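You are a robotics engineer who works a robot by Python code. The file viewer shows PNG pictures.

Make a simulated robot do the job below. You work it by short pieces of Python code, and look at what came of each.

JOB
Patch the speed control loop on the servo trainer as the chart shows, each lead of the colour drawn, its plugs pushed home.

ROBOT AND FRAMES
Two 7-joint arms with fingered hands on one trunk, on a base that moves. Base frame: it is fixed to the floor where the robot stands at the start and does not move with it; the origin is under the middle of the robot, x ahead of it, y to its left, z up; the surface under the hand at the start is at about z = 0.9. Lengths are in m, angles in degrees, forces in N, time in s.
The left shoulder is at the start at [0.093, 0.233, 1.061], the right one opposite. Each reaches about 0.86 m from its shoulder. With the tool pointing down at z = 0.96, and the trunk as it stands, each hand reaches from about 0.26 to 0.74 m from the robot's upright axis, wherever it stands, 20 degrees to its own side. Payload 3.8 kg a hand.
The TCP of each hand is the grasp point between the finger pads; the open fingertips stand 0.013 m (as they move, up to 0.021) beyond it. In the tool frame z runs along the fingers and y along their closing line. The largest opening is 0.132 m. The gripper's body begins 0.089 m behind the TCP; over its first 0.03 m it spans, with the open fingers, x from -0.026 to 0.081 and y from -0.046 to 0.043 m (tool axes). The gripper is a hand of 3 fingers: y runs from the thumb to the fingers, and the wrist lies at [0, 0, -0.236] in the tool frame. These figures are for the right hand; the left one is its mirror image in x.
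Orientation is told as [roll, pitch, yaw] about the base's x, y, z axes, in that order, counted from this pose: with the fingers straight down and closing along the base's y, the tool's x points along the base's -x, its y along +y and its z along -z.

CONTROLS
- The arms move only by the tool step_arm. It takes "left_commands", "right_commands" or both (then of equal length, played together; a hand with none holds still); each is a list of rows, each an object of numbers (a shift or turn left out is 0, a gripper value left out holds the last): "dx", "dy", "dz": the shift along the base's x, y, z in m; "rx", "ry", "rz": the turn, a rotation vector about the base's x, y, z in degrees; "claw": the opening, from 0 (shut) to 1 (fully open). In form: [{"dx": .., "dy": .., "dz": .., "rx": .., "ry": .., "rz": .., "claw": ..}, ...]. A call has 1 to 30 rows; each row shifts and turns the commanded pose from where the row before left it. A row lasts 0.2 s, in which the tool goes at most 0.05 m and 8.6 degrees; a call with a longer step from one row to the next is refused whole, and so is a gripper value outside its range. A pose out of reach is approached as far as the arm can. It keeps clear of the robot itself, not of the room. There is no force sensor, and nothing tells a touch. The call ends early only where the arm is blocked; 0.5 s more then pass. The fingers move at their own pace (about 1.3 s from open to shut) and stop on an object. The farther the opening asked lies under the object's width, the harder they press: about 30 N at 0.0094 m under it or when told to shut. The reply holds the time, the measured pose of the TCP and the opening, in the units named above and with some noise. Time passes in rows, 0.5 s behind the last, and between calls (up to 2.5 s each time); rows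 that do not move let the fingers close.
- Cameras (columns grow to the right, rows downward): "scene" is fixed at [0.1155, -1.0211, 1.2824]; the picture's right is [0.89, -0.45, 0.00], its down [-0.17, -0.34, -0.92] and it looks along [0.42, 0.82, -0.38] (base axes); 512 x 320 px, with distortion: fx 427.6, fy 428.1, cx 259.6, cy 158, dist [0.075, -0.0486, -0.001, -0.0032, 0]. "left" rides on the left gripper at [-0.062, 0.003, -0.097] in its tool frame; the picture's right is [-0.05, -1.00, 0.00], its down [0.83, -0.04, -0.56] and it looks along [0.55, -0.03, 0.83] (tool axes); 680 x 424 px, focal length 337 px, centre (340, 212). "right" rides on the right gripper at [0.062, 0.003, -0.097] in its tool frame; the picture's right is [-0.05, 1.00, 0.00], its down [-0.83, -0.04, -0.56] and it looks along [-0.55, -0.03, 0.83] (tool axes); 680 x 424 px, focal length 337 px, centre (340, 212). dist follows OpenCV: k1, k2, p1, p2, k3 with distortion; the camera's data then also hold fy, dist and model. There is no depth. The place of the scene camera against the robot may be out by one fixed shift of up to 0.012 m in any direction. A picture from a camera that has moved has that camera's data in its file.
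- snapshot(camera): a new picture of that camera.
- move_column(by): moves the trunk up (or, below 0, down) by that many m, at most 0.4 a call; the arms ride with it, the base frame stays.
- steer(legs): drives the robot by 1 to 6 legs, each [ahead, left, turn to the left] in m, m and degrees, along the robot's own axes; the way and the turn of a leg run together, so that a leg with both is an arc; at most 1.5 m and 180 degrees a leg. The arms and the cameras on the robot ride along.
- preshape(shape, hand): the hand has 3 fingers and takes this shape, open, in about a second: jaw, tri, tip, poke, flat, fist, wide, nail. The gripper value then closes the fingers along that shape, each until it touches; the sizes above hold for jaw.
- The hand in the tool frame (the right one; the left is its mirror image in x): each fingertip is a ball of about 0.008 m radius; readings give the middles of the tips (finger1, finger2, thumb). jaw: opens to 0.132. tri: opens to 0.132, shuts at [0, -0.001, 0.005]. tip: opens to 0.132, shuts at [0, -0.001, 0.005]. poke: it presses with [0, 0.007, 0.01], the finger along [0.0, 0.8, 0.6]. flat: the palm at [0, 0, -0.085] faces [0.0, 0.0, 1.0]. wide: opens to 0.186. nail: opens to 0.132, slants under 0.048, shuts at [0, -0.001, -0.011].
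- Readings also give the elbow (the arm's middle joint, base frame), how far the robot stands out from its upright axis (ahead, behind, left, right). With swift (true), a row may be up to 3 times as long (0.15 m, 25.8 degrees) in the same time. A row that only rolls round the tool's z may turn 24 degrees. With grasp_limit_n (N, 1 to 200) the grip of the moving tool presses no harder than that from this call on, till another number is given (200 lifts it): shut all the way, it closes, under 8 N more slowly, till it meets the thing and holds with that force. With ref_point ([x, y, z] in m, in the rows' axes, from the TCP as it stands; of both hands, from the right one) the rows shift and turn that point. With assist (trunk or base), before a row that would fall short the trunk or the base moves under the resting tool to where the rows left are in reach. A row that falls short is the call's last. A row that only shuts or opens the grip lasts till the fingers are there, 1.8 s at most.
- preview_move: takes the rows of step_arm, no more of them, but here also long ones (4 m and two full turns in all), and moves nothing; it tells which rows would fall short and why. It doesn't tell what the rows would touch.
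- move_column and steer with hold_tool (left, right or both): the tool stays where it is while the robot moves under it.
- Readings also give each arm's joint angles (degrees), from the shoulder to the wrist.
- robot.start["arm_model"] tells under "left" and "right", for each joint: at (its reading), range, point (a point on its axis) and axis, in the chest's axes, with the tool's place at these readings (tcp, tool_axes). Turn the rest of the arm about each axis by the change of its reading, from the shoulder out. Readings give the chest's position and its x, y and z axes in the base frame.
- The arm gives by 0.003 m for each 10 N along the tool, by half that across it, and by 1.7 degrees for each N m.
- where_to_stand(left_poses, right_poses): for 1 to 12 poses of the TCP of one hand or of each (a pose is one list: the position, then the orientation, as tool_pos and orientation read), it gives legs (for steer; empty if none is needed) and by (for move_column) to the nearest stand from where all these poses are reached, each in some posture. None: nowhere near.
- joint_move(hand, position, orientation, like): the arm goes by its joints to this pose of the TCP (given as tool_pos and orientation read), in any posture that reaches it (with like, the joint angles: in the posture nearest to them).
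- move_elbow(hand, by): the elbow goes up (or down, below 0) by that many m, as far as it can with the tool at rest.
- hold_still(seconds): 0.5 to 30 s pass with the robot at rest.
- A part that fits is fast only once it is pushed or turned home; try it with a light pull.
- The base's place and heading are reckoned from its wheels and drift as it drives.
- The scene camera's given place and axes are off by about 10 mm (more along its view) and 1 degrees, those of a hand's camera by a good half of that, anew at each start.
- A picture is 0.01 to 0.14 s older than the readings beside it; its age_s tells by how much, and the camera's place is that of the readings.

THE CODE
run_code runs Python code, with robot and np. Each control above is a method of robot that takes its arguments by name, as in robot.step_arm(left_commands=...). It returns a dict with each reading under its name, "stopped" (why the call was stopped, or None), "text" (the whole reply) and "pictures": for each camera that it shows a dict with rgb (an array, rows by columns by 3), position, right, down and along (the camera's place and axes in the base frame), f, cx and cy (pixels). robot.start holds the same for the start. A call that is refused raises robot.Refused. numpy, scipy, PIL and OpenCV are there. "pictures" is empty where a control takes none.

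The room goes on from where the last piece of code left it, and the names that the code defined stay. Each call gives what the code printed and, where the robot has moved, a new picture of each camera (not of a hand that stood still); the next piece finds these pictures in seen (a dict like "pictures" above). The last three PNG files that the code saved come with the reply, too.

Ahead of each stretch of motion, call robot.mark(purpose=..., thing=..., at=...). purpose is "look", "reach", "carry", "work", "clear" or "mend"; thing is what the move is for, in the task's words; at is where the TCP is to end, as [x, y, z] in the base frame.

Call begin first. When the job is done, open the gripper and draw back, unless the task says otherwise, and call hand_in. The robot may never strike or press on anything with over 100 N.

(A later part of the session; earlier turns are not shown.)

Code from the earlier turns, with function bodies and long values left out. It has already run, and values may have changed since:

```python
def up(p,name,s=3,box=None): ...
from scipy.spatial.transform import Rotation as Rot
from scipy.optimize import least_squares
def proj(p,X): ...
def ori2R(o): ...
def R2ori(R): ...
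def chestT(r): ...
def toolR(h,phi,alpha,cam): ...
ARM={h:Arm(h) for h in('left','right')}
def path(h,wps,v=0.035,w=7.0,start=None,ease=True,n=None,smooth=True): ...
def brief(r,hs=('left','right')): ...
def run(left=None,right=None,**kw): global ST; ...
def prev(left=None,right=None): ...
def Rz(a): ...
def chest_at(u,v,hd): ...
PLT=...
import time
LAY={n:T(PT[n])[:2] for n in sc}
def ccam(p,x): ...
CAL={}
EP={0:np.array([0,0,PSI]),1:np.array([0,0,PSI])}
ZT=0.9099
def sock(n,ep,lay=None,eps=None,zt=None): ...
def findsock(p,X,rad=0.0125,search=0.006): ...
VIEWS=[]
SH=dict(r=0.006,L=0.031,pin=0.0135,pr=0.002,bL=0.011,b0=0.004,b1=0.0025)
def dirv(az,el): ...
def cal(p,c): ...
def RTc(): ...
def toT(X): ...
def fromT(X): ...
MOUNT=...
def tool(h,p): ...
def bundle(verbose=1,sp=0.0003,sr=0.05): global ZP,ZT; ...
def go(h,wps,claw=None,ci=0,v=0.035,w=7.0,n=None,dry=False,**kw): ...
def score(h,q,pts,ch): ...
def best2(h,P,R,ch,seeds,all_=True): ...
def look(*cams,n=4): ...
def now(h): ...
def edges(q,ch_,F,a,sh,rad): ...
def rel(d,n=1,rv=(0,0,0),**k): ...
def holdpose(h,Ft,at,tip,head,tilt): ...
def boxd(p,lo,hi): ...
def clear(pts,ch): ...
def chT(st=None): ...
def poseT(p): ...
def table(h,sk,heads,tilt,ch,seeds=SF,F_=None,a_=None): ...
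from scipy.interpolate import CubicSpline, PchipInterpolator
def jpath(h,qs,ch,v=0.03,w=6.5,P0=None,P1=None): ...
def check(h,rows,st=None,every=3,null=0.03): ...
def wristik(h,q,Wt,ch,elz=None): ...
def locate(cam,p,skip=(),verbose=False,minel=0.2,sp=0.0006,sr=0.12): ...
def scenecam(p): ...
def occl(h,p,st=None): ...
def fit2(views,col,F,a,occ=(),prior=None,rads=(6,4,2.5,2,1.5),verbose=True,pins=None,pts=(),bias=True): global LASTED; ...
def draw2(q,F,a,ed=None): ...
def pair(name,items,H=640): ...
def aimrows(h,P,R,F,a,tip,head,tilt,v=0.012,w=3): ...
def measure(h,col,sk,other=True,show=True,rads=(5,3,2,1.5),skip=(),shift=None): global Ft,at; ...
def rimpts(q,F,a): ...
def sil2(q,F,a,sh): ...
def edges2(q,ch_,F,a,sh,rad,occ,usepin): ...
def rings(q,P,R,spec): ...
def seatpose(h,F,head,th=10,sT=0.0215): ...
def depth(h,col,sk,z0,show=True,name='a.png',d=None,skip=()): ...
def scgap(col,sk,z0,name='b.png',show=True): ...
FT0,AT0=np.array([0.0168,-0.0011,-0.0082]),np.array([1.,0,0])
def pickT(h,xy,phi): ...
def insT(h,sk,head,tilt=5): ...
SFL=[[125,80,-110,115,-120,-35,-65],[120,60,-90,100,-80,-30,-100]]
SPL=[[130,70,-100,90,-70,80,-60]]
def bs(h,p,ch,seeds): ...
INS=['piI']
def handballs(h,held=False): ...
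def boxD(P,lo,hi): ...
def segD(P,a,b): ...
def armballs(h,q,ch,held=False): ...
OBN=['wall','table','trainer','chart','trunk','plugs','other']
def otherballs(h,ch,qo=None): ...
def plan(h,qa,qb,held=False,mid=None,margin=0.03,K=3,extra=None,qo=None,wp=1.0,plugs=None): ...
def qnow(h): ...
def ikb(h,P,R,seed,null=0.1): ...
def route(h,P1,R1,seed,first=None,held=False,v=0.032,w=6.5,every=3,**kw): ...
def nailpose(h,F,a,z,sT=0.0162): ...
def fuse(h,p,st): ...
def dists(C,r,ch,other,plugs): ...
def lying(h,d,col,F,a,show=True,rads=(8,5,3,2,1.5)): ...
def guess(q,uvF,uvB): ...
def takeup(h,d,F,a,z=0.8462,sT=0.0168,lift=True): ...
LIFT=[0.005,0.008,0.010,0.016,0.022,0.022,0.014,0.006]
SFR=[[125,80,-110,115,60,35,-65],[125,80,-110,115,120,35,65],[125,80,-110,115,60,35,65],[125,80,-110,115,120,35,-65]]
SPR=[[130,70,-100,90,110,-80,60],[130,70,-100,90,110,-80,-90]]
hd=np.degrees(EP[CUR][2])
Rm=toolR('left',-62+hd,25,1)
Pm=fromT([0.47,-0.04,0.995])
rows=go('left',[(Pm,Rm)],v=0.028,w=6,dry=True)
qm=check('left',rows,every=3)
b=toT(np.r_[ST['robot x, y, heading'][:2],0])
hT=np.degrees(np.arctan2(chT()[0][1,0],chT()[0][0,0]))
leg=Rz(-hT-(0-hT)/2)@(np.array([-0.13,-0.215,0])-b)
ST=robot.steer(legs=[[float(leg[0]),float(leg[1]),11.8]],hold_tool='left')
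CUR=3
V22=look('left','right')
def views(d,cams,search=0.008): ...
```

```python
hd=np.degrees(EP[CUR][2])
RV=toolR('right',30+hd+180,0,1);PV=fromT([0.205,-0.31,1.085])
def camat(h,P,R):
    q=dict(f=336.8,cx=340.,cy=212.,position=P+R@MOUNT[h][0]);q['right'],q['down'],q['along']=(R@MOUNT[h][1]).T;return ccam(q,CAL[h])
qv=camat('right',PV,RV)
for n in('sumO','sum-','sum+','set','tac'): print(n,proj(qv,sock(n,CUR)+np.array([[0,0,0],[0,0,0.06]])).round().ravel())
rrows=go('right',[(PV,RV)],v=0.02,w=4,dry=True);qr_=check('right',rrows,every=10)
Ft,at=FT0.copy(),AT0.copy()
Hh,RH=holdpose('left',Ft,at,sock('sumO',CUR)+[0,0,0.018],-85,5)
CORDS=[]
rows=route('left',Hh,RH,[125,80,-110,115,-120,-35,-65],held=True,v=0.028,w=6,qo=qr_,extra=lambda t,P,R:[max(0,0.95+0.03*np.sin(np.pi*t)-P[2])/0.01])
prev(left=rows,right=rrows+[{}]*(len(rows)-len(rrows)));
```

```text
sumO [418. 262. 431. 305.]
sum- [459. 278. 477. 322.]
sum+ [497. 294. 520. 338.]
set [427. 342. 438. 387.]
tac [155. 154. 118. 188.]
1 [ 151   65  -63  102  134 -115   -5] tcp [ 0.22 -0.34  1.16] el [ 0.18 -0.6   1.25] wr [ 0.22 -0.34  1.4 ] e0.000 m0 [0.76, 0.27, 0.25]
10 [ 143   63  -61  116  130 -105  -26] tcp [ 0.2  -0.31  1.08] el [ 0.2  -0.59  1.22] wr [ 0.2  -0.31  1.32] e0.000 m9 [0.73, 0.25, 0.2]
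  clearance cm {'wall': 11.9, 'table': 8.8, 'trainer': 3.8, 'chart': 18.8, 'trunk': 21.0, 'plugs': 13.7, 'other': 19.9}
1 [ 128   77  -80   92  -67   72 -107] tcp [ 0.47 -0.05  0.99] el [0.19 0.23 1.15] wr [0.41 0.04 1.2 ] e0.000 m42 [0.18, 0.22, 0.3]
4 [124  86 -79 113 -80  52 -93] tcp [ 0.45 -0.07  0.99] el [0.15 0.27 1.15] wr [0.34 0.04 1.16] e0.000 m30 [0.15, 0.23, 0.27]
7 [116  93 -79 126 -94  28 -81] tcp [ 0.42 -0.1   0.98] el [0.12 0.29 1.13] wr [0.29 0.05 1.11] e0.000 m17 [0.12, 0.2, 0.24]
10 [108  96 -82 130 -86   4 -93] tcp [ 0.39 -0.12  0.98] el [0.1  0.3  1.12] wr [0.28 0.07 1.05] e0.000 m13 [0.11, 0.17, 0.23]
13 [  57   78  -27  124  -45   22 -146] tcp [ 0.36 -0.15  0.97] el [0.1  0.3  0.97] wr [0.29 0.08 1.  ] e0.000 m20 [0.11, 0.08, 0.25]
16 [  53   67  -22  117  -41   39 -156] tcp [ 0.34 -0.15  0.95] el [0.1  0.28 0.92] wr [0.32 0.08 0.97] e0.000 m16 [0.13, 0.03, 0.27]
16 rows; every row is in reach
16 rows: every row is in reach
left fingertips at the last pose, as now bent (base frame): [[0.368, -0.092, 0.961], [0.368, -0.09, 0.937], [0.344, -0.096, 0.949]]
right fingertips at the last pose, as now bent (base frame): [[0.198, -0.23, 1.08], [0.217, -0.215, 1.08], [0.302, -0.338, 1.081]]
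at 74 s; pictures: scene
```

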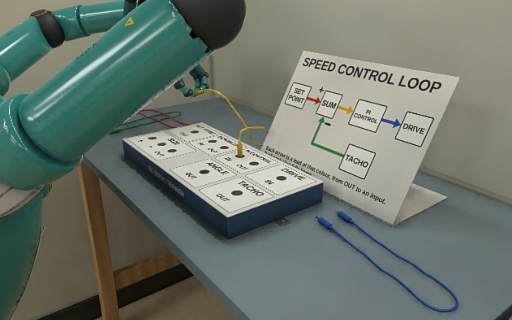

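```python
def plan(h,qa,qb,held=False,mid=None,margin=0.03,K=3,extra=None,qo=None,wp=1.0,plugs=None,q5x=None,q2max=93):
    A=ARM[h];ch=chestT(ST);other=otherballs(h,ch,qo);plugs=INS if plugs is None else plugs;qa,qb=np.array(qa,float),np.array(qb,float)
    tk=np.linspace(0,1,K+2);s=np.linspace(0,1,19);B=CubicSpline(tk,np.eye(K+2),bc_type='natural')(s)
    x0=np.array([np.interp(tk[1:-1],[0,.5,1],[qa[j],((qa+qb)/2 if mid is None else np.array(mid))[j],qb[j]]) for j in range(7)]).T
    D0,D1=[dists(*armballs(h,q,ch,held)[:2],ch,other,plugs) for q in(qa,qb)];cross=qa[5]*qb[5]<0
    q5x=q5x or(-132 if h=='left' else 48)
    def rs(x,info=False):
        Q=B@np.vstack([qa,x.reshape(K,7),qb]);r=[(np.diff(Q,axis=0)/25).ravel(),(np.diff(Q,2,axis=0)/6).ravel()];Ps=[];worst=np.full(7,9.)
        for t,q in zip(s,Q):
            C,rad,P,R=armballs(h,q,ch,held);D=dists(C,rad,ch,other,plugs);Ps.append(P)
            need=np.minimum(margin,np.minimum(D0+t*0.25,D1+(1-t)*0.25));r.append(np.maximum(need-D,0).max(1)/0.004)
            if 0.1<t<0.9: worst=np.minimum(worst,D.min(1))
            if extra: r.append(np.atleast_1d(extra(t,toT(P),RTc().T@R)))
        if cross: r.append(np.exp(-(Q[:,5]/16)**2)*(Q[:,4]-q5x)/5)
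        r.append(np.maximum(Q[:,1]-max(q2max,qa[1],qb[1]),0)/6)
        r.append((np.diff(Ps,axis=0)/0.03*wp).ravel());r.append((np.maximum(12-np.minimum(Q-A.lo,A.hi-Q),0)[1:-1]/4).ravel())
        return (Q,worst) if info else np.concatenate(r)
    so=least_squares(rs,x0.ravel(),x_scale=10,max_nfev=18,diff_step=1e-4);Q,worst=rs(so.x,True)
    print('  clearance cm',dict(zip(OBN,(worst*100).round(1).tolist())));return Q
def robust(h,rows):
    A=ARM[h];ch=chestT(ST)
    for null,dq in((0,0),(0.1,0),(0.02,1),(0.02,-1)):
        q=qnow(h);P,R,pts,axs=A.fk(q,ch)
        if dq:
            nv=np.linalg.svd(np.vstack([np.cross(axs,P-pts).T,axs.T]))[2][-1];q=A.ik(P,R,q+nv*np.sign(nv[0])*dq*12,ch,it=5,null=0)[0]
        for x in rows:
            d=np.array([x.get(k,0) for k in('dx','dy','dz')]);rv=np.array([x.get(k,0) for k in('rx','ry','rz')])
            for j in range(2):
                P=P+d/2;R=Rot.from_rotvec(rv/2,degrees=True).as_matrix()@R
                if null: q=A.ik(P,R,q,ch,it=11,null=null)[0]
                q,e,m,pts=A.ik(P,R,q,ch,it=3,null=0)
        print('   variant ends',q.round().astype(int),'elbow',toT(pts[3]).round(2))
rows=route('left',Hh,RH,[128,75,-118,115,-125,-35,-62],held=True,v=0.028,w=6,qo=qr_,every=2,extra=lambda t,P,R:[max(0,0.95+0.03*np.sin(np.pi*t)-P[2])/0.01]);robust('left',rows)
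```

```text
clearance cm {'wall': 12.5, 'table': 8.9, 'trainer': 4.0, 'chart': 18.2, 'trunk': 21.1, 'plugs': 13.3, 'other': 18.6}
1 [ 128   76  -80   92  -67   73 -108] tcp [ 0.47 -0.04  0.99] el [0.19 0.23 1.16] wr [0.41 0.04 1.21] e0.000 m41 [0.19, 0.22, 0.3]
3 [ 129   79  -81  102  -77   67 -103] tcp [ 0.46 -0.05  0.99] el [0.18 0.24 1.16] wr [0.38 0.02 1.2 ] e0.000 m41 [0.18, 0.23, 0.29]
5 [128  82 -81 114 -90  60 -97] tcp [ 0.45 -0.07  0.99] el [0.16 0.25 1.16] wr [0.34 0.01 1.18] e0.000 m30 [0.16, 0.23, 0.26]
7 [ 126   85  -81  123 -103   51  -92] tcp [ 0.44 -0.09  0.98] el [0.15 0.26 1.15] wr [0.3  0.   1.15] e0.000 m20 [0.15, 0.21, 0.23]
9 [ 120   89  -80  130 -117   40  -87] tcp [ 0.43 -0.1   0.98] el [0.14 0.28 1.14] wr [0.28 0.02 1.11] e0.000 m14 [0.14, 0.2, 0.21]
11 [ 114   92  -80  132 -121   25  -84] tcp [ 0.41 -0.12  0.98] el [0.12 0.29 1.12] wr [0.27 0.03 1.09] e0.000 m12 [0.12, 0.18, 0.21]
13 [ 112   94  -82  131 -113   12  -89] tcp [ 0.4  -0.13  0.98] el [0.11 0.3  1.12] wr [0.27 0.05 1.07] e0.000 m12 [0.12, 0.18, 0.22]
15 [  94   92  -66  129  -59    8 -140] tcp [ 0.38 -0.14  0.98] el [0.11 0.3  1.09] wr [0.28 0.06 1.05] e0.000 m15 [0.11, 0.16, 0.23]
17 [  70   85  -41  124  -39   18 -158] tcp [ 0.37 -0.15  0.98] el [0.11 0.31 1.02] wr [0.3  0.07 1.02] e0.000 m13 [0.11, 0.12, 0.25]
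19 [  60   77  -32  120  -32   29 -164] tcp [ 0.35 -0.15  0.96] el [0.11 0.3  0.97] wr [0.31 0.08 0.99] e0.000 m8 [0.12, 0.07, 0.26]
21 [  57   73  -30  117  -31   35 -164] tcp [ 0.34 -0.15  0.95] el [0.11 0.29 0.95] wr [0.32 0.08 0.97] e0.000 m7 [0.12, 0.05, 0.27]
21 rows; every row is in reach
   variant ends [ 134   82 -130  118 -133  -43  -55] elbow [0.16 0.26 1.15]
   variant ends [  54   69  -25  117  -38   38 -158] elbow [0.1  0.29 0.93]
   variant ends [ 136   81 -133  118 -132  -44  -57] elbow [0.16 0.25 1.16]
   variant ends [  57   73  -30  117  -31   35 -164] elbow [0.11 0.29 0.95]
at 74 s; pictures: scene
```

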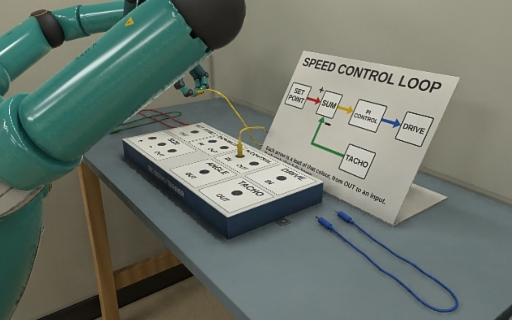

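```python
def linear(h,qa,qb,held=False,qo=None,plugs=None,n=10,quiet=False):
    ch=chestT(ST);other=otherballs(h,ch,qo);w=np.full(7,9.)
    for t in np.linspace(0,1,n+1):
        q=np.array(qa)*(1-t)+np.array(qb)*t;C,r,P,R=armballs(h,q,ch,held);D=dists(C,r,ch,other,INS if plugs is None else plugs).min(1)
        if 0<t<1: w=np.minimum(w,D)
        if not quiet: print('%.1f'%t,q.round().astype(int),'tcp',toT(P).round(3),'z',(RTc().T@R[:,2]).round(2),(D*100).round(1))
    return w
qb=ikb('left',Hh,RH,[130,78,-122,116,-128,-40,-60],0.03);print(OBN)
linear('left',qnow('left'),qb,True,qr_)
```

```text
['wall', 'table', 'trainer', 'chart', 'trunk', 'plugs', 'other']
0.0 [ 128   76  -80   90  -66   75 -109] tcp [ 0.469 -0.043  0.993] z [ 0.2  -0.37 -0.91] [18.8 13.4  8.5 19.3 29.1 20.6 28.9]
0.1 [ 128   77  -84   92  -73   63 -103] tcp [ 0.504 -0.042  0.979] z [ 0.36 -0.36 -0.86] [18.5 11.8  6.8 17.8 29.2 19.3 31.3]
0.2 [128  77 -88  95 -80  52 -97] tcp [ 0.532 -0.043  0.97 ] z [ 0.5  -0.37 -0.79] [18.1 10.6  5.7 16.6 29.3 18.7 32.1]
0.3 [128  78 -93  98 -87  40 -92] tcp [ 0.55  -0.05   0.966] z [ 0.6 -0.4 -0.7] [17.7  9.9  5.5 15.2 29.3 18.2 31.7]
0.4 [128  79 -97 101 -94  29 -86] tcp [ 0.556 -0.061  0.964] z [ 0.66 -0.46 -0.6 ] [17.3  9.4  5.6 13.9 29.1 17.3 31.6]
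0.5 [ 128   80 -101  104 -101   17  -80] tcp [ 0.551 -0.078  0.963] z [ 0.67 -0.55 -0.5 ] [17.   9.   5.1 12.7 28.9 16.  31.5]
0.6 [ 128   81 -106  107 -109    6  -74] tcp [ 0.532 -0.098  0.961] z [ 0.64 -0.65 -0.4 ] [16.6  8.5  3.9 12.  28.7 14.3 31.4]
0.7 [ 129   82 -110  110 -116   -6  -69] tcp [ 0.5   -0.119  0.957] z [ 0.56 -0.76 -0.31] [16.2  8.   3.1 12.2 28.3 13.1 29.1]
0.8 [ 129   82 -114  112 -123  -17  -63] tcp [ 0.456 -0.138  0.954] z [ 0.44 -0.87 -0.24] [15.8  7.5  2.5 13.5 27.8 11.7 25.9]
0.9 [ 129   83 -119  115 -130  -29  -57] tcp [ 0.401 -0.15   0.95 ] z [ 0.28 -0.95 -0.16] [15.4  7.   2.  16.3 25.2 11.8 22.9]
1.0 [ 129   84 -123  118 -137  -41  -52] tcp [ 0.338 -0.154  0.948] z [ 0.09 -0.99 -0.09] [15.   6.7  1.8 19.5 19.8 13.9 20.9]
at 74 s; pictures: none, as the robot has not moved
```

```python
RV=toolR('right',36+hd+180,0,1);PV=fromT([0.205,-0.31,1.095]);qv=camat('right',PV,RV)
for n in('sumO','sum-','sum+','set','tac'): print(n,proj(qv,sock(n,CUR)+np.array([[0,0,0],[0,0,0.06]])).round().ravel())
robot.mark(purpose='look',thing='second view of the SUM sockets, to line up the pins',at=PV.tolist())
go('right',[(PV,RV)],v=0.025,w=6)
def jmove(h,P1,R1,q):
    global ST
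    ST=robot.joint_move(hand=h,position=[float(x) for x in P1],orientation=[float(x) for x in R2ori(R1)],like=[float(x) for x in q]);brief(ST,[h])
Hh,RH=holdpose('left',Ft,at,sock('sumO',CUR)+[0,0,0.028],-85,5);qb=ikb('left',Hh,RH,qb,0.03);print(qb.round(),linear('left',qnow('left'),qb,True,quiet=True))
robot.mark(purpose='carry',thing='yellow lead, second plug to SUM OUT',at=Hh.tolist())
jmove('left',Hh,RH,qb)
d,P,R,F,a=measure('left','y','sumO',rads=(7,5,3,2,1.5))
```

```text
sumO [397. 261. 406. 303.]
sum- [435. 280. 448. 323.]
sum+ [469. 298. 487. 341.]
set [398. 340. 405. 383.]
tac [148. 132. 109. 161.]
t 75.8 stopped None chest [-0.0446, -0.2349, 1.0481] base [-0.09, -0.2417, 9.1]
right [0.2549, -0.2792, 1.0953] [-0.2, -0.1, 45.4] w 0.1317 tips [[0.0126, 0.0746, 0.0053], [-0.0122, 0.0736, 0.0053], [0.0002, -0.0743, 0.004]] q [143.6, 62.2, -59.8, 114.2, 130.8, -107.0, -31.5] elbow [0.2997, -0.5568, 1.2265]
  off target mm [-0.7 -0.3  0.3] deg [-0.03 -0.24  0.02]
[ 128.   85. -120.  119. -140.  -39.  -48.] [0.15   0.0811 0.0316 0.1234 0.2513 0.1176 0.2108]
Traceback (most recent call last):
  File "code80", line 11, in <module>
    jmove('left',Hh,RH,qb)
    ~~~~~^^^^^^^^^^^^^^^^^
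  File "code80", line 8, in jmove
    ST=robot.joint_move(hand=h,position=[float(x) for x in P1],orientation=[float(x) for x in R2ori(R1)],like=[float(x) for x in q]);brief(ST,[h])
Refused: it found no way there; nothing moved
at 76 s; pictures: scene, right
```

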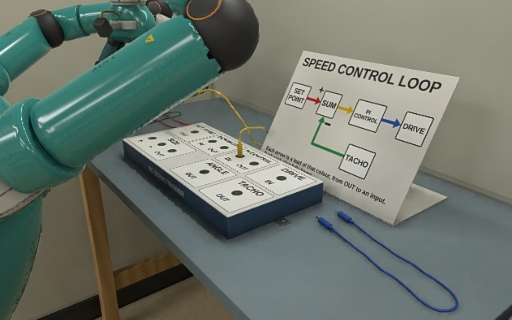

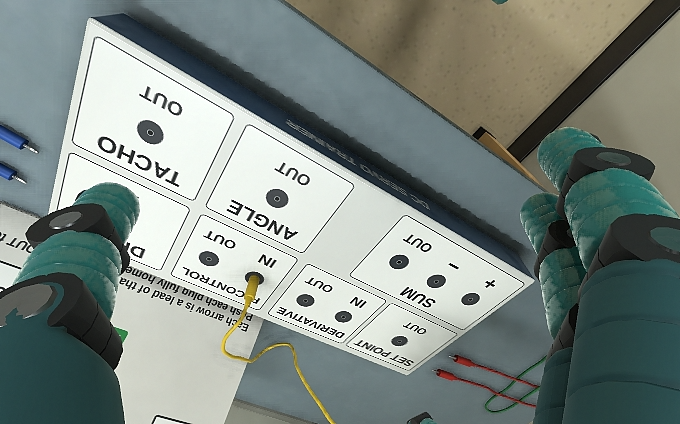

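```python
Hh,RH=holdpose('left',Ft,at,sock('sumO',CUR)+[0,0,0.055],-85,5);qb=ikb('left',Hh,RH,qb,0.03);print(qb.round(),linear('left',qnow('left'),qb,True,quiet=True),R2ori(RH),np.abs(ori2R(R2ori(RH))-RH).max())
try:
    jmove('left',Hh,RH,qb);print(ST['text'][-300:])
except robot.Refused as e: print('refused',e)
```

```text
[ 131.   88. -119.  120. -142.  -38.  -42.] [0.1454 0.1102 0.0607 0.1302 0.2474 0.1216 0.1972] [  0.     -85.     -75.6332] 2.7755575615628914e-16
refused it found no way there; nothing moved
at 76 s; pictures: scene
```

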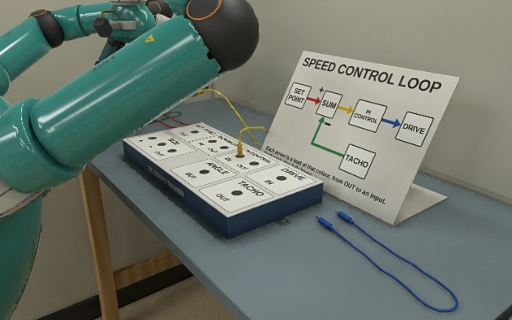

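```python
def plan(h,qa,qb,held=False,mid=None,margin=0.03,K=3,extra=None,qo=None,wp=1.0,plugs=None,q5x=None,q2max=95,wn=1.0):
    A=ARM[h];ch=chestT(ST);other=otherballs(h,ch,qo);plugs=INS if plugs is None else plugs;qa,qb=np.array(qa,float),np.array(qb,float)
    tk=np.linspace(0,1,K+2);s=np.linspace(0,1,19);B=CubicSpline(tk,np.eye(K+2),bc_type='natural')(s);Pb,Rb,*_=A.fk(qb,ch)
    x0=np.array([np.interp(tk[1:],[0,.5,1],[qa[j],((qa+qb)/2 if mid is None else np.array(mid))[j],qb[j]]) for j in range(7)]).T
    D0,D1=[dists(*armballs(h,q,ch,held)[:2],ch,other,plugs) for q in(qa,qb)];cross=qa[5]*qb[5]<0
    D0[:,-5:]=np.maximum(D0[:,-5:],0.02);D1[:,-5:]=0.05
    q5x=q5x or(-132 if h=='left' else 48)
    def rs(x,info=False):
        Q=B@np.vstack([qa,x.reshape(K+1,7)]);dQ=np.diff(Q,axis=0);r=[(dQ/25).ravel(),(np.diff(Q,2,axis=0)/6).ravel()];Ps=[];worst=np.full(7,9.)
        for t,q in zip(s,Q):
            C,rad,P,R=armballs(h,q,ch,held);D=dists(C,rad,ch,other,plugs);Ps.append(P)
            need=np.minimum(margin,np.minimum(D0+t*0.25,D1+(1-t)*0.25));r.append(np.maximum(need-D,0).max(1)/0.004)
            if 0.1<t<0.9: worst=np.minimum(worst,D.min(1))
            if extra: r.append(np.atleast_1d(extra(t,toT(P),RTc().T@R)))
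        r.append((P-Pb)/0.001);r.append(Rot.from_matrix(R@Rb.T).as_rotvec()/0.004)
        for q,dq in zip((Q[1:]+Q[:-1])/2,dQ):
            p,_,pts,axs=A.fk(q,ch);nv=np.linalg.svd(np.vstack([np.cross(axs,p-pts).T,axs.T]))[2][-1];r.append(nv*(nv@dq)*wn/1.2)
        if cross: r.append(np.exp(-(Q[:,5]/16)**2)*(Q[:,4]-q5x)/6)
        r.append(np.maximum(Q[:,1]-max(q2max,qa[1]),0)/8);r.append((Q[-1]-qb)/25)
        r.append((np.diff(Ps,axis=0)/0.03*wp).ravel());r.append((np.maximum(14-np.minimum(Q-A.lo,A.hi-Q),0)[1:]/4).ravel())
        return (Q,worst) if info else np.concatenate(r)
    so=least_squares(rs,x0.ravel(),x_scale=10,max_nfev=22,diff_step=1e-4);Q,worst=rs(so.x,True)
    print('  clearance cm',dict(zip(OBN,(worst*100).round(1).tolist())),'end',Q[-1].round().astype(int),'cost %.0f'%so.cost);return Q
Hh,RH=holdpose('left',Ft,at,sock('sumO',CUR)+[0,0,0.018],-88,5)
t0=time.time()
rows=route('left',Hh,RH,[128,80,-120,117,-130,-38,-58],held=True,v=0.028,w=6,every=2,extra=lambda t,P,R:[max(0,0.95+0.02*np.sin(np.pi*t)-P[2])/0.01]);robust('left',rows);print(time.time()-t0)
```

```text
clearance cm {'wall': 11.3, 'table': 8.8, 'trainer': 3.9, 'chart': 18.5, 'trunk': 22.2, 'plugs': 13.4, 'other': 19.6} end [ 116   85 -106  116 -150  -40  -39] cost 5
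1 [ 128   76  -80   92  -68   73 -107] tcp [ 0.47 -0.04  0.99] el [0.19 0.23 1.16] wr [0.41 0.04 1.2 ] e0.000 m42 [0.19, 0.22, 0.3]
3 [128  81 -81 105 -80  63 -96] tcp [ 0.46 -0.05  0.98] el [0.17 0.25 1.16] wr [0.37 0.02 1.19] e0.000 m39 [0.17, 0.23, 0.28]
5 [126  85 -81 117 -94  52 -86] tcp [ 0.46 -0.07  0.98] el [0.15 0.26 1.15] wr [0.33 0.02 1.16] e0.000 m27 [0.15, 0.22, 0.26]
7 [ 121   89  -81  125 -109   41  -79] tcp [ 0.45 -0.08  0.98] el [0.13 0.28 1.14] wr [0.3  0.03 1.12] e0.000 m18 [0.14, 0.2, 0.23]
9 [ 114   93  -80  129 -124   28  -75] tcp [ 0.44 -0.09  0.98] el [0.12 0.29 1.13] wr [0.28 0.05 1.09] e0.000 m14 [0.12, 0.19, 0.22]
11 [ 108   95  -81  130 -129   13  -78] tcp [ 0.42 -0.11  0.97] el [0.11 0.3  1.12] wr [0.28 0.06 1.06] e0.000 m14 [0.11, 0.18, 0.23]
13 [ 108   94  -86  128 -129   -4  -81] tcp [ 0.4  -0.12  0.97] el [0.11 0.3  1.11] wr [0.28 0.08 1.03] e0.000 m16 [0.11, 0.16, 0.24]
15 [ 111   92  -94  124 -132  -18  -74] tcp [ 0.38 -0.14  0.97] el [0.12 0.3  1.11] wr [0.3  0.08 1.  ] e0.000 m19 [0.12, 0.14, 0.25]
17 [ 113   89 -100  120 -138  -29  -62] tcp [ 0.37 -0.15  0.97] el [0.13 0.29 1.11] wr [0.31 0.08 0.99] e0.000 m23 [0.13, 0.13, 0.27]
19 [ 117   86 -107  117 -145  -37  -49] tcp [ 0.35 -0.15  0.96] el [0.15 0.28 1.11] wr [0.32 0.08 0.97] e0.000 m19 [0.14, 0.12, 0.28]
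21 [ 119   85 -110  115 -148  -41  -42] tcp [ 0.34 -0.15  0.95] el [0.15 0.27 1.12] wr [0.33 0.08 0.97] e0.000 m15 [0.14, 0.12, 0.28]
21 rows; every row is in reach
   variant ends [ 117   85 -108  115 -149  -40  -40] elbow [0.15 0.27 1.11]
   variant ends [ 122   84 -114  115 -146  -42  -43] elbow [0.16 0.27 1.12]
   variant ends [ 113   86 -103  116 -152  -40  -38] elbow [0.15 0.28 1.1 ]
   variant ends [ 124   84 -116  115 -145  -42  -45] elbow [0.16 0.27 1.13]
14.129693269729614
at 76 s; pictures: scene
```

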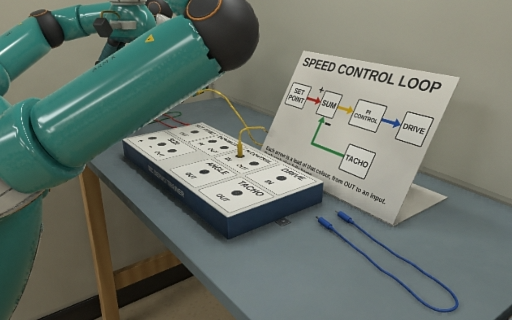

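```python
robot.mark(purpose='carry',thing='yellow lead, second plug to SUM OUT',at=Hh.tolist())
run(left=rows)
d,P,R,F,a=measure('left','y','sumO',rads=(7,5,3,2,1.5))
```

```text
t 80.4 stopped None chest [-0.0445, -0.235, 1.0479] base [-0.09, -0.2417, 9.1]
left [0.3604, -0.104, 0.9491] [1.6, -85.0, -80.4] w 0.0071 tips [[-0.0115, 0.0114, -0.0116], [0.0117, 0.0111, -0.011], [0.0003, -0.0141, -0.0111]] q [117.1, 85.1, -107.6, 115.4, -149.6, -40.5, -40.3] elbow [0.11, 0.2897, 1.1119]
   left ['sumO', 'piI', 'piO', 'drv'] nudge [-0.1 -0.6  0.1] [-0.02 -0.02 -0.04] rms px 0.08
F [ 0.3588 -0.094   0.9331] a [-0.0354  0.1318 -0.9906] n [48, 33] cost 23.8 sd [0.07 0.15 0.12 0.09 0.13] bias [-1.05  0.1 ]
tip-hole mm [ 1.1  1.4 18.8] axis at panel [0.4 3.9] gap 32.6 lean [-2.   7.6] | in hand [16.8 -1.  -9. ] [ 0.999 -0.012 -0.05 ]
at 80 s; pictures: scene, left, a.png
```

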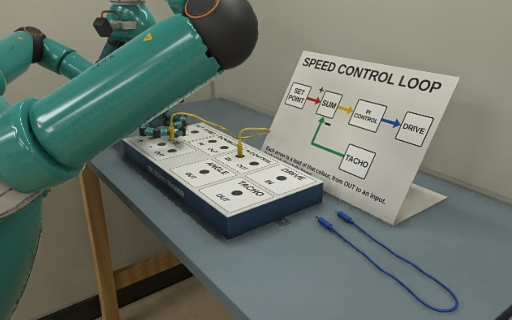

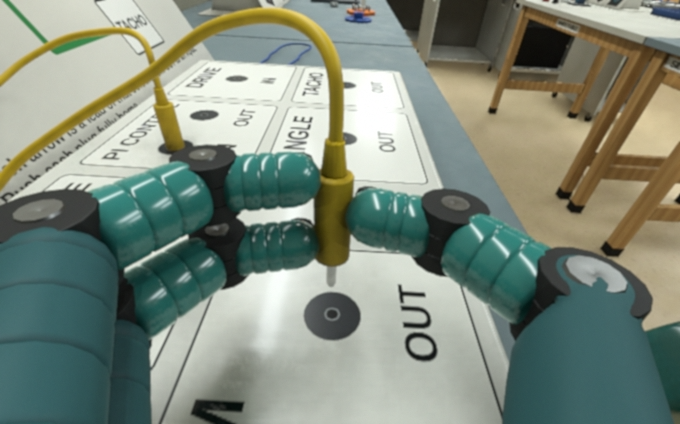

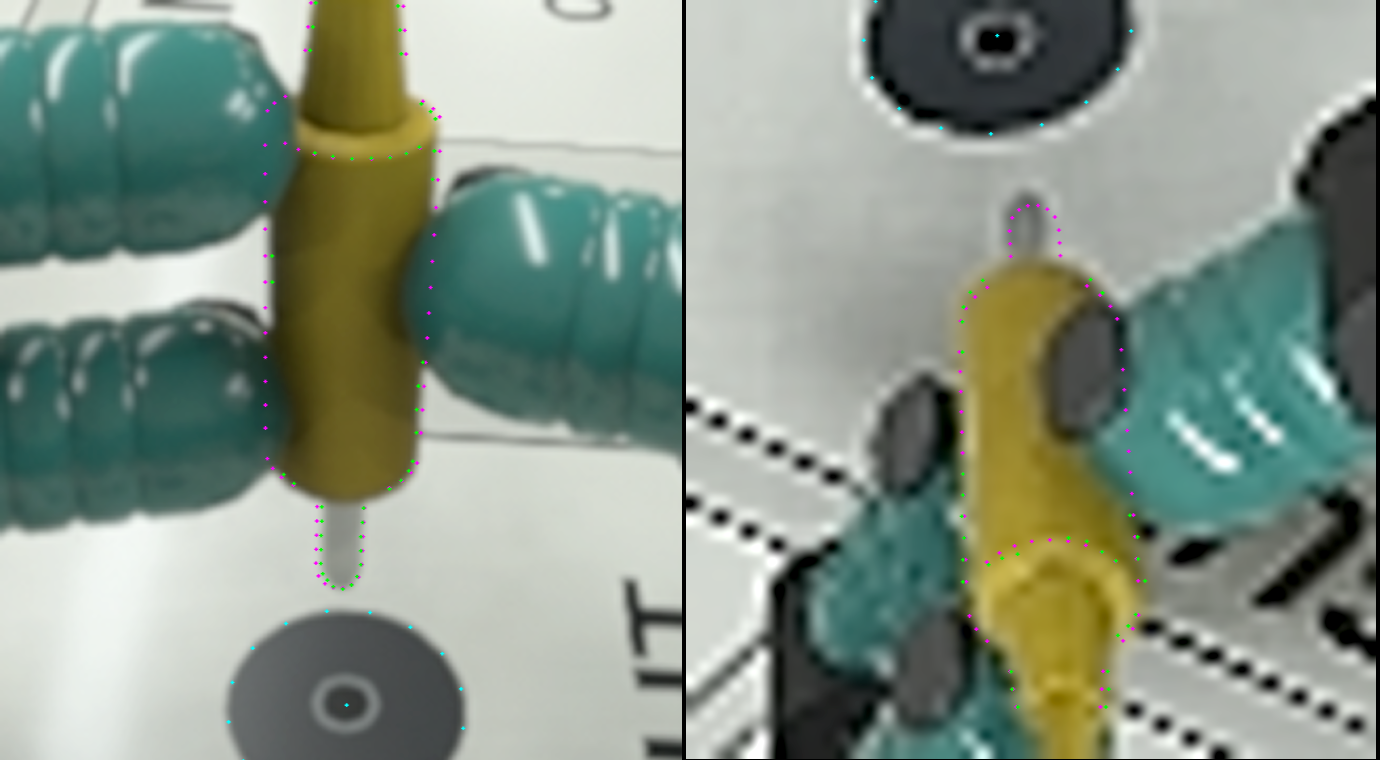

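```python
_fit2=fit2
def measure(h,col,sk,other=True,show=True,rads=(5,3,2,1.5),skip=(),pin2=True):
    global Ft,at
    o='right' if h=='left' else 'left';d=look(h,o) if other else look(h);skip=tuple(skip)+tuple(INS)
    qs_=[locate(h,d[h],skip=skip,verbose=show)[0]]+([locate(o,d[o],skip=skip)[0]] if other else [])
    P,R=tool(h,d[h]);P=P+qs_[0]['position']-cal(d[h],h)['position'];F0=P+R@Ft;a0=R@at
    pr=(lambda F,a:np.r_[(F-F0)/0.003,(a-a0)/0.04]) if other else (lambda F,a:np.r_[(F-F0)/0.003,(a-a0)/0.05,(F-F0)@R[:,2]/0.0004,(a-a0)@R[:,2]/0.01])
    F,a=fit2(qs_,col,F0,a0,occl(h,d[h]),prior=pr,rads=rads,verbose=show,pins=[True,pin2][:len(qs_)])
    Ft,at=R.T@(F-P),R.T@a
    X=sock(sk,CUR);tip=F+a*SH['pin'];cross=F+a*(F[2]-ZT)/-a[2]
    print('tip-hole mm',((tip-X)*1000).round(1),'axis at panel',((cross-X)[:2]*1000).round(1),'gap %.1f'%((F[2]-ZT)*1000),'lean',np.degrees(a[:2]).round(1),'| in hand',(Ft*1000).round(1),at.round(3))
    if show:
        t=np.linspace(0,2*np.pi,16,endpoint=False);ring=X+0.0109*np.c_[np.cos(t),np.sin(t),0*t]
        pair('a.png',[(q,F-a*.004,draw2(q,F,a,e)+[(proj(q,np.vstack([ring,X])),(0,255,255))],0.03*337/np.linalg.norm(F-q['position'])) for q,e in zip(qs_,LASTED)],600)
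    return d,P,R,F,a
def aim(h,sk,head,pitch,P,R,F,a,over_=0.0025):
    lean=pitch-np.degrees(np.arcsin((R.T@a)[2]));dv=dirv(np.radians(head)+EP[CUR][2],0)
    return aimrows(h,P,R,F,a,sock(sk,CUR)+[0,0,over_]+dv*np.tan(np.radians(lean))*(over_+0.001),head,lean,v=0.007)
d,P,R,F,a=measure('left','y','sumO',show=False)
run(left=aim('left','sumO',-88,4.2,P,R,F,a))
d,P,R,F,a=measure('left','y','sumO',pin2=False)
```

```text
tip-hole mm [ 1.1  1.1 18.6] axis at panel [0.5 3.5] gap 32.5 lean [-2.   7.2] | in hand [16.9 -1.1 -8.9] [ 0.999 -0.012 -0.044]
t 81.7 stopped None chest [-0.0445, -0.235, 1.0479] base [-0.0899, -0.2417, 9.1]
left [0.359, -0.1045, 0.9336] [3.3, -85.8, -82.1] w 0.0065 tips [[-0.0115, 0.0114, -0.0116], [0.0117, 0.0112, -0.0104], [-0.0004, -0.0125, -0.0117]] q [113.9, 83.9, -106.8, 114.8, -148.3, -41.0, -43.8] elbow [0.1129, 0.2875, 1.1041]
   left ['sumO', 'piO', 'drv'] nudge [-0.4 -0.9 -0.3] [ 0.08 -0.1   0.  ] rms px 0.10
F [ 0.3579 -0.0962  0.9178] a [-0.0262  0.0938 -0.9952] n [46, 30] cost 20.8 sd [0.07 0.13 0.12 0.09 0.1 ] bias [-1.23  0.22]
tip-hole mm [ 0.4 -1.3  3.4] axis at panel [ 0.3 -1. ] gap 17.3 lean [-1.5  5.4] | in hand [16.4 -0.8 -8.6] [ 1.    -0.012 -0.022]
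at 82 s; pictures: scene, left, a.png
```

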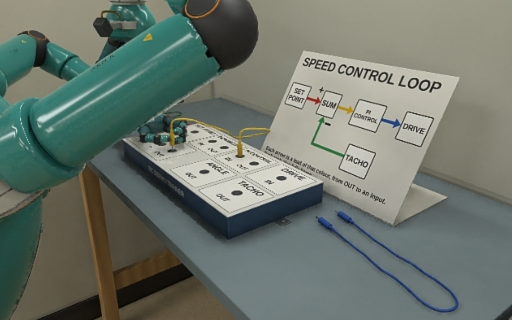

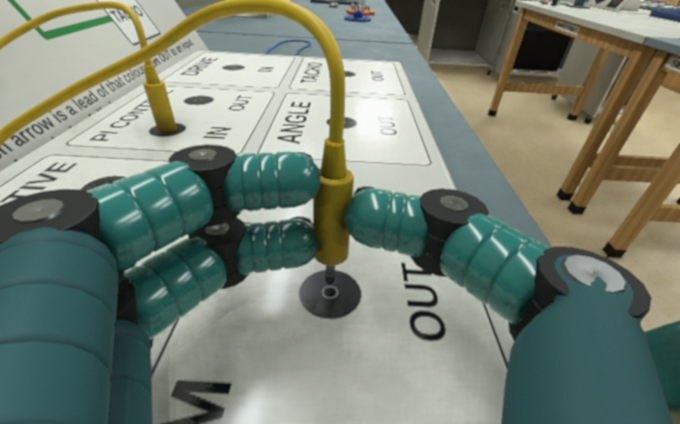

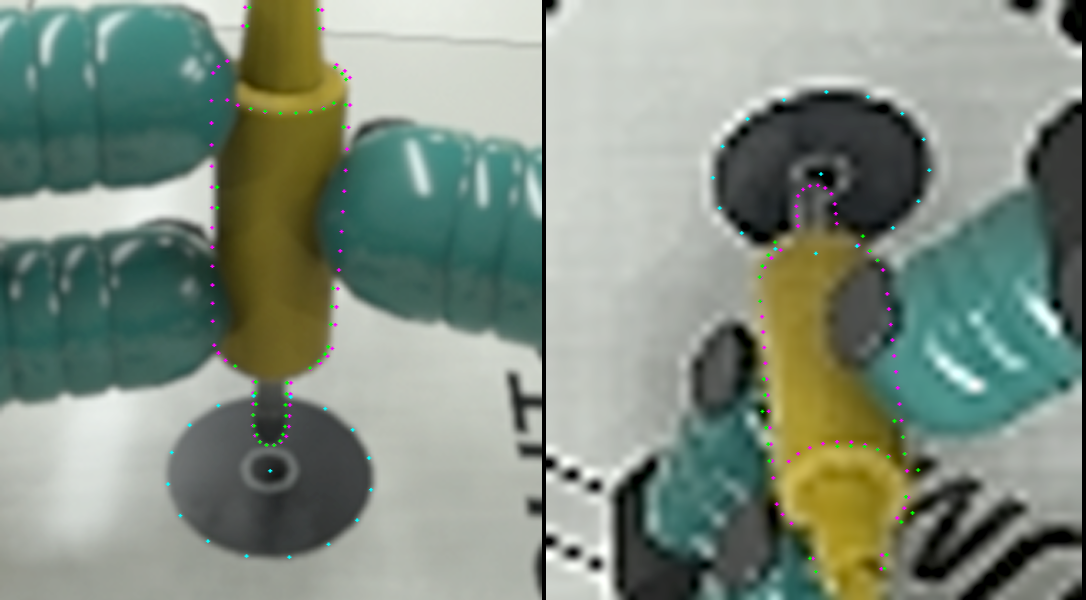

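```python
def feed(h,sk,F,a,P,depth_=0.0082):
    X=sock(sk,CUR);cross=F+a*(F[2]-ZT)/-a[2];e=X-cross;e[2]=0;L=F[2]-SH['pin']-ZT+depth_
    robot.mark(purpose='work',thing=THING,at=(P+[0,0,-L]).tolist())
    run(**{h:rel(e+a*0.0012,1,claw=0.0)+rel(a*(L-0.0012),4)},grasp_limit_n=15)
THING='yellow plug into SUM OUT'
feed('left','sumO',F,a,P)
d,P,R,F,a=measure('left','y','sumO',pin2=False)
```

```text
t 83.2 stopped None chest [-0.0448, -0.235, 1.0489] base [-0.0899, -0.2417, 9.1]
left [0.358, -0.1026, 0.9235] [5.6, -85.8, -84.7] w 0.0056 tips [[-0.0126, 0.0112, -0.0118], [0.012, 0.01, -0.0115], [-0.0008, -0.0116, -0.0119]] q [112.3, 83.4, -106.7, 114.2, -148.3, -41.6, -45.3] elbow [0.113, 0.287, 1.0966]
   left ['sumO', 'dO', 'piO', 'drv'] nudge [-0.5 -0.7 -0.4] [ 0.03 -0.17 -0.09] rms px 0.05
F [ 0.3567 -0.0937  0.9084] a [-0.0261  0.1024 -0.9944] n [27, 27] cost 12.1 sd [0.1  0.33 0.13 0.2  0.33] bias [-0.98  0.19]
tip-hole mm [-0.9  1.3 -6. ] axis at panel [-0.7  0.7] gap 7.9 lean [-1.5  5.9] | in hand [16.6 -0.9 -8.4] [ 0.999 -0.013 -0.032]
at 83 s; pictures: scene, left, a.png
```

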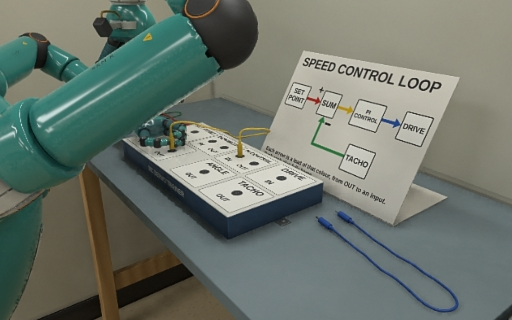

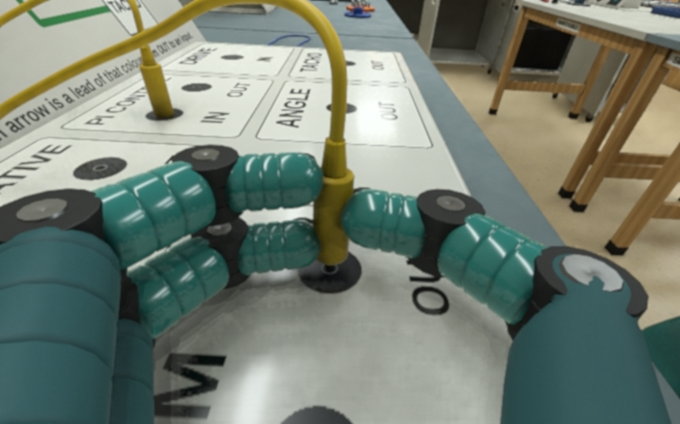

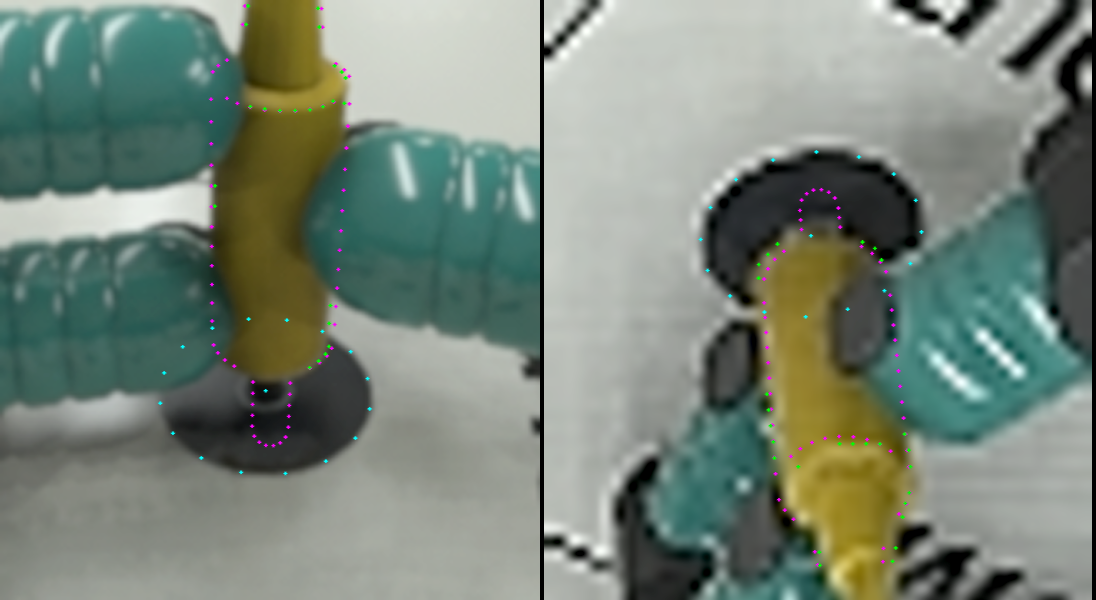

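```python
def reseat(h,col,sk,head):
    run(**{h:[{'claw':0.14}]})
    d,P,R,F=depth(h,col,sk,0.007,show=False,skip=INS)
    P1,R1=seatpose(h,F,head,sT=0.021);run(**{h:path(h,[(P1,R1)],v=0.006,w=2.5,start=(P,R))})
    d,P,R,F=depth(h,col,sk,F[2]-ZT,skip=INS);P1,R1=seatpose(h,F,head,sT=0.021);print('to go',((P1-P)*1000).round(1))
    return d,P,R,F,P1
d,P,R,F,P1=reseat('left','y','sumO',-88)
```

```text
t 84.3 stopped None chest [-0.0445, -0.235, 1.0489] base [-0.09, -0.2417, 9.1]
left [0.3594, -0.1027, 0.9222] [3.2, -85.7, -82.1] w 0.0174 tips [[-0.0118, 0.0171, -0.0116], [0.0125, 0.0167, -0.0108], [-0.0003, -0.019, -0.0122]] q [112.2, 83.3, -106.7, 114.1, -148.2, -41.6, -45.4] elbow [0.1141, 0.2898, 1.0984]
gap 7.4 mm n 55 in hand [15.1 -0.4 -8.5] sockets ['sumO', 'dO', 'piO', 'drv']
t 85.6 stopped None chest [-0.0445, -0.235, 1.0489] base [-0.0899, -0.2417, 9.1]
left [0.3603, -0.1052, 0.9257] [1.1, -80.2, -79.6] w 0.0177 tips [[-0.0118, 0.0171, -0.0116], [0.0125, 0.0167, -0.0108], [-0.0003, -0.019, -0.0122]] q [118.1, 84.5, -109.5, 115.9, -153.2, -36.8, -38.3] elbow [0.1119, 0.2878, 1.1135]
gap 8.1 mm n 53 in hand [19.4 -1.3 -9.5] sockets ['sumO', 'dO', 'piO', 'drv', 'tac']
to go [-0.9  1.5  1.5]
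at 86 s; pictures: scene, left, a.png
```

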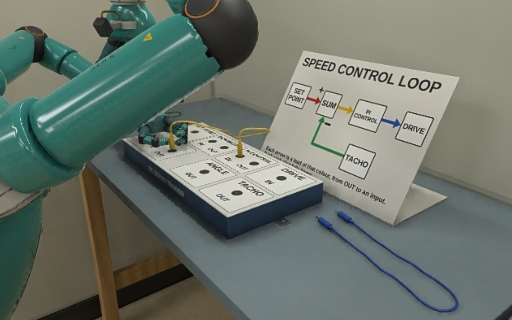

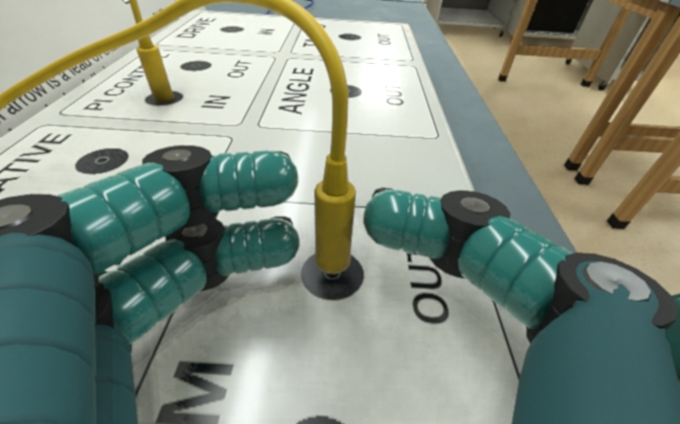

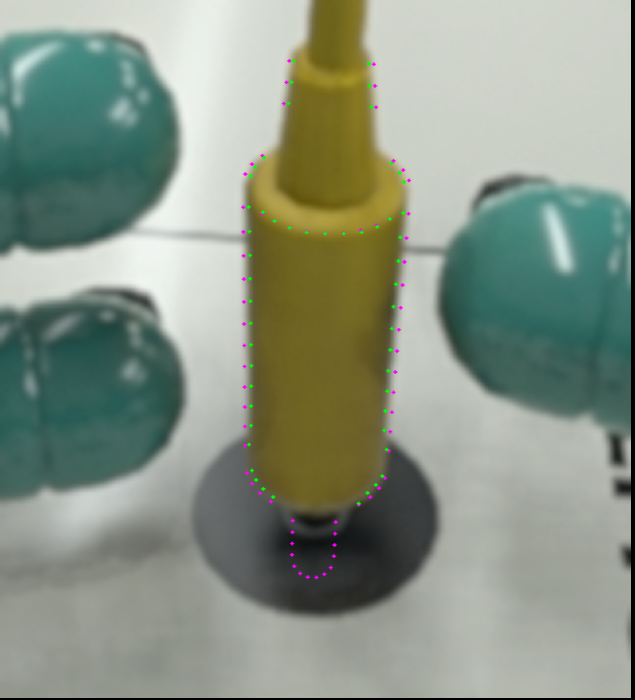

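```python
def press(h,col,sk,P,F,P1,k=0.8,extra=0.006):
    g=F[2]-ZT
    run(**{h:rel((P1-P)*k)+[{'claw':0.0}]},grasp_limit_n=25)
    z0=now(h)[0][2];L=g+extra
    run(**{h:rel([0,0,-L],int(np.ceil(L/0.0022)))})
    d,P,R,F=depth(h,col,sk,0.001,skip=INS);give=L-(z0-P[2]);print('give %.1f mm'%(give*1000));return d,P,R,F,give
d,P,R,F,give=press('left','y','sumO',P,F,P1)
```

```text
t 87.3 stopped None chest [-0.0445, -0.235, 1.0489] base [-0.0899, -0.2417, 9.1]
left [0.3586, -0.1043, 0.9283] [1.1, -80.2, -79.6] w 0.0065 tips [[-0.0119, 0.0105, -0.011], [0.0126, 0.0112, -0.0109], [0.0002, -0.0117, -0.0133]] q [118.5, 84.8, -109.7, 116.0, -153.5, -37.0, -37.8] elbow [0.1106, 0.2802, 1.1185]
t 88.9 stopped None chest [-0.0453, -0.235, 1.049] base [-0.0899, -0.2416, 9.1]
left [0.3587, -0.1028, 0.92] [3.5, -80.3, -82.1] w 0.005 tips [[-0.0119, 0.0105, -0.011], [0.0125, 0.0108, -0.0108], [-0.0003, -0.0108, -0.0132]] q [116.9, 84.2, -109.2, 115.4, -153.2, -37.3, -39.5] elbow [0.11, 0.2849, 1.1105]
gap -0.1 mm n 22 in hand [21.5 -1.1 -6.6] sockets ['sumO', 'dO', 'piO', 'drv', 'ang', 'tac']
give 7.0 mm
at 89 s; pictures: scene, left, a.png
```

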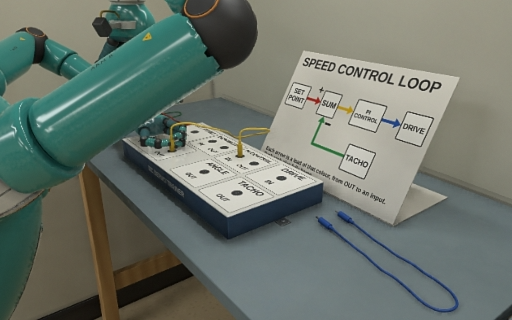

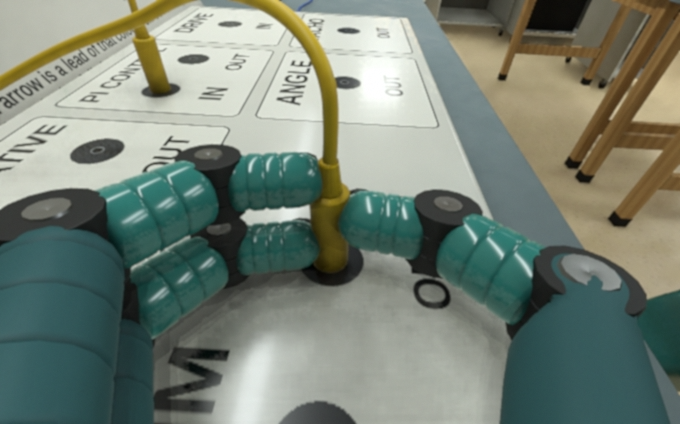

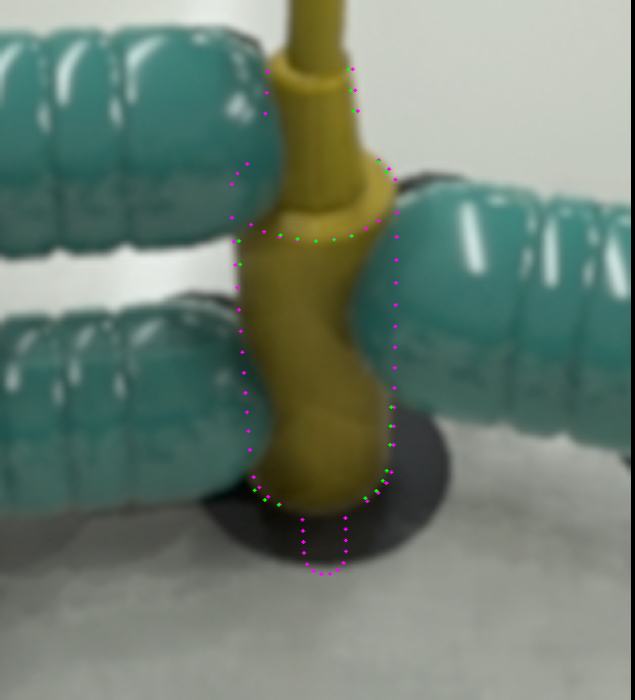

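```python
def pull(h,col,sk,give,last=0.0):
    if last: run(**{h:rel([0,0,-last])})
    L=give+last+0.003
    run(**{h:rel([0,0,L*0.3],1,claw=0.0)+rel([0,0,L*0.7],3)},grasp_limit_n=4)
    depth(h,col,sk,0.0,show=False,skip=INS)
    robot.mark(purpose='clear',thing=THING.replace(' into ',' in '),at=(now(h)[0]+[0,0.06 if h=='left' else -0.06,0.02]).tolist())
    run(**{h:[{'claw':0.19}]},grasp_limit_n=200)
    return depth(h,col,sk,0.0,skip=INS)
d,P,R,F=pull('left','y','sumO',give,0.001)
V23=look('right','scene');up(V23['right'],'b.png',3,(150,150,600,424))
```

```text
t 89.3 stopped None chest [-0.0453, -0.2351, 1.049] base [-0.0899, -0.2416, 9.1]
left [0.3587, -0.1028, 0.9199] [3.8, -80.5, -82.5] w 0.005 tips [[-0.0119, 0.0105, -0.011], [0.0125, 0.0108, -0.0108], [-0.0003, -0.0108, -0.0132]] q [116.9, 84.2, -109.2, 115.4, -153.2, -37.3, -39.6] elbow [0.11, 0.2849, 1.1105]
t 90.7 stopped None chest [-0.0439, -0.2348, 1.0485] base [-0.0899, -0.2417, 9.1]
left [0.3589, -0.1022, 0.9214] [1.1, -80.2, -79.4] w 0.0051 tips [[-0.0122, 0.0097, -0.0097], [0.0117, 0.0114, -0.0097], [-0.0004, -0.013, -0.0125]] q [117.4, 84.7, -109.3, 115.9, -153.4, -37.0, -38.6] elbow [0.1104, 0.2887, 1.1113]
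gap -0.1 mm n 26 in hand [23.2 -0.8 -5.7] sockets ['sumO', 'dO', 'piO', 'drv', 'tac']
t 92.1 stopped None chest [-0.0442, -0.235, 1.0486] base [-0.0899, -0.2417, 9.1]
left [0.359, -0.1027, 0.9234] [1.1, -80.2, -79.4] w 0.0228 tips [[-0.0121, 0.0199, -0.0103], [0.0123, 0.0206, -0.0101], [-0.0003, -0.0218, -0.0121]] q [117.5, 84.7, -109.2, 116.0, -153.5, -36.9, -38.4] elbow [0.1131, 0.2856, 1.1148]
gap 0.1 mm n 53 in hand [24.7 -0.5 -6.2] sockets ['sumO', 'dO', 'piO', 'drv', 'tac']
at 92 s; pictures: scene, left, a.png, b.png
```

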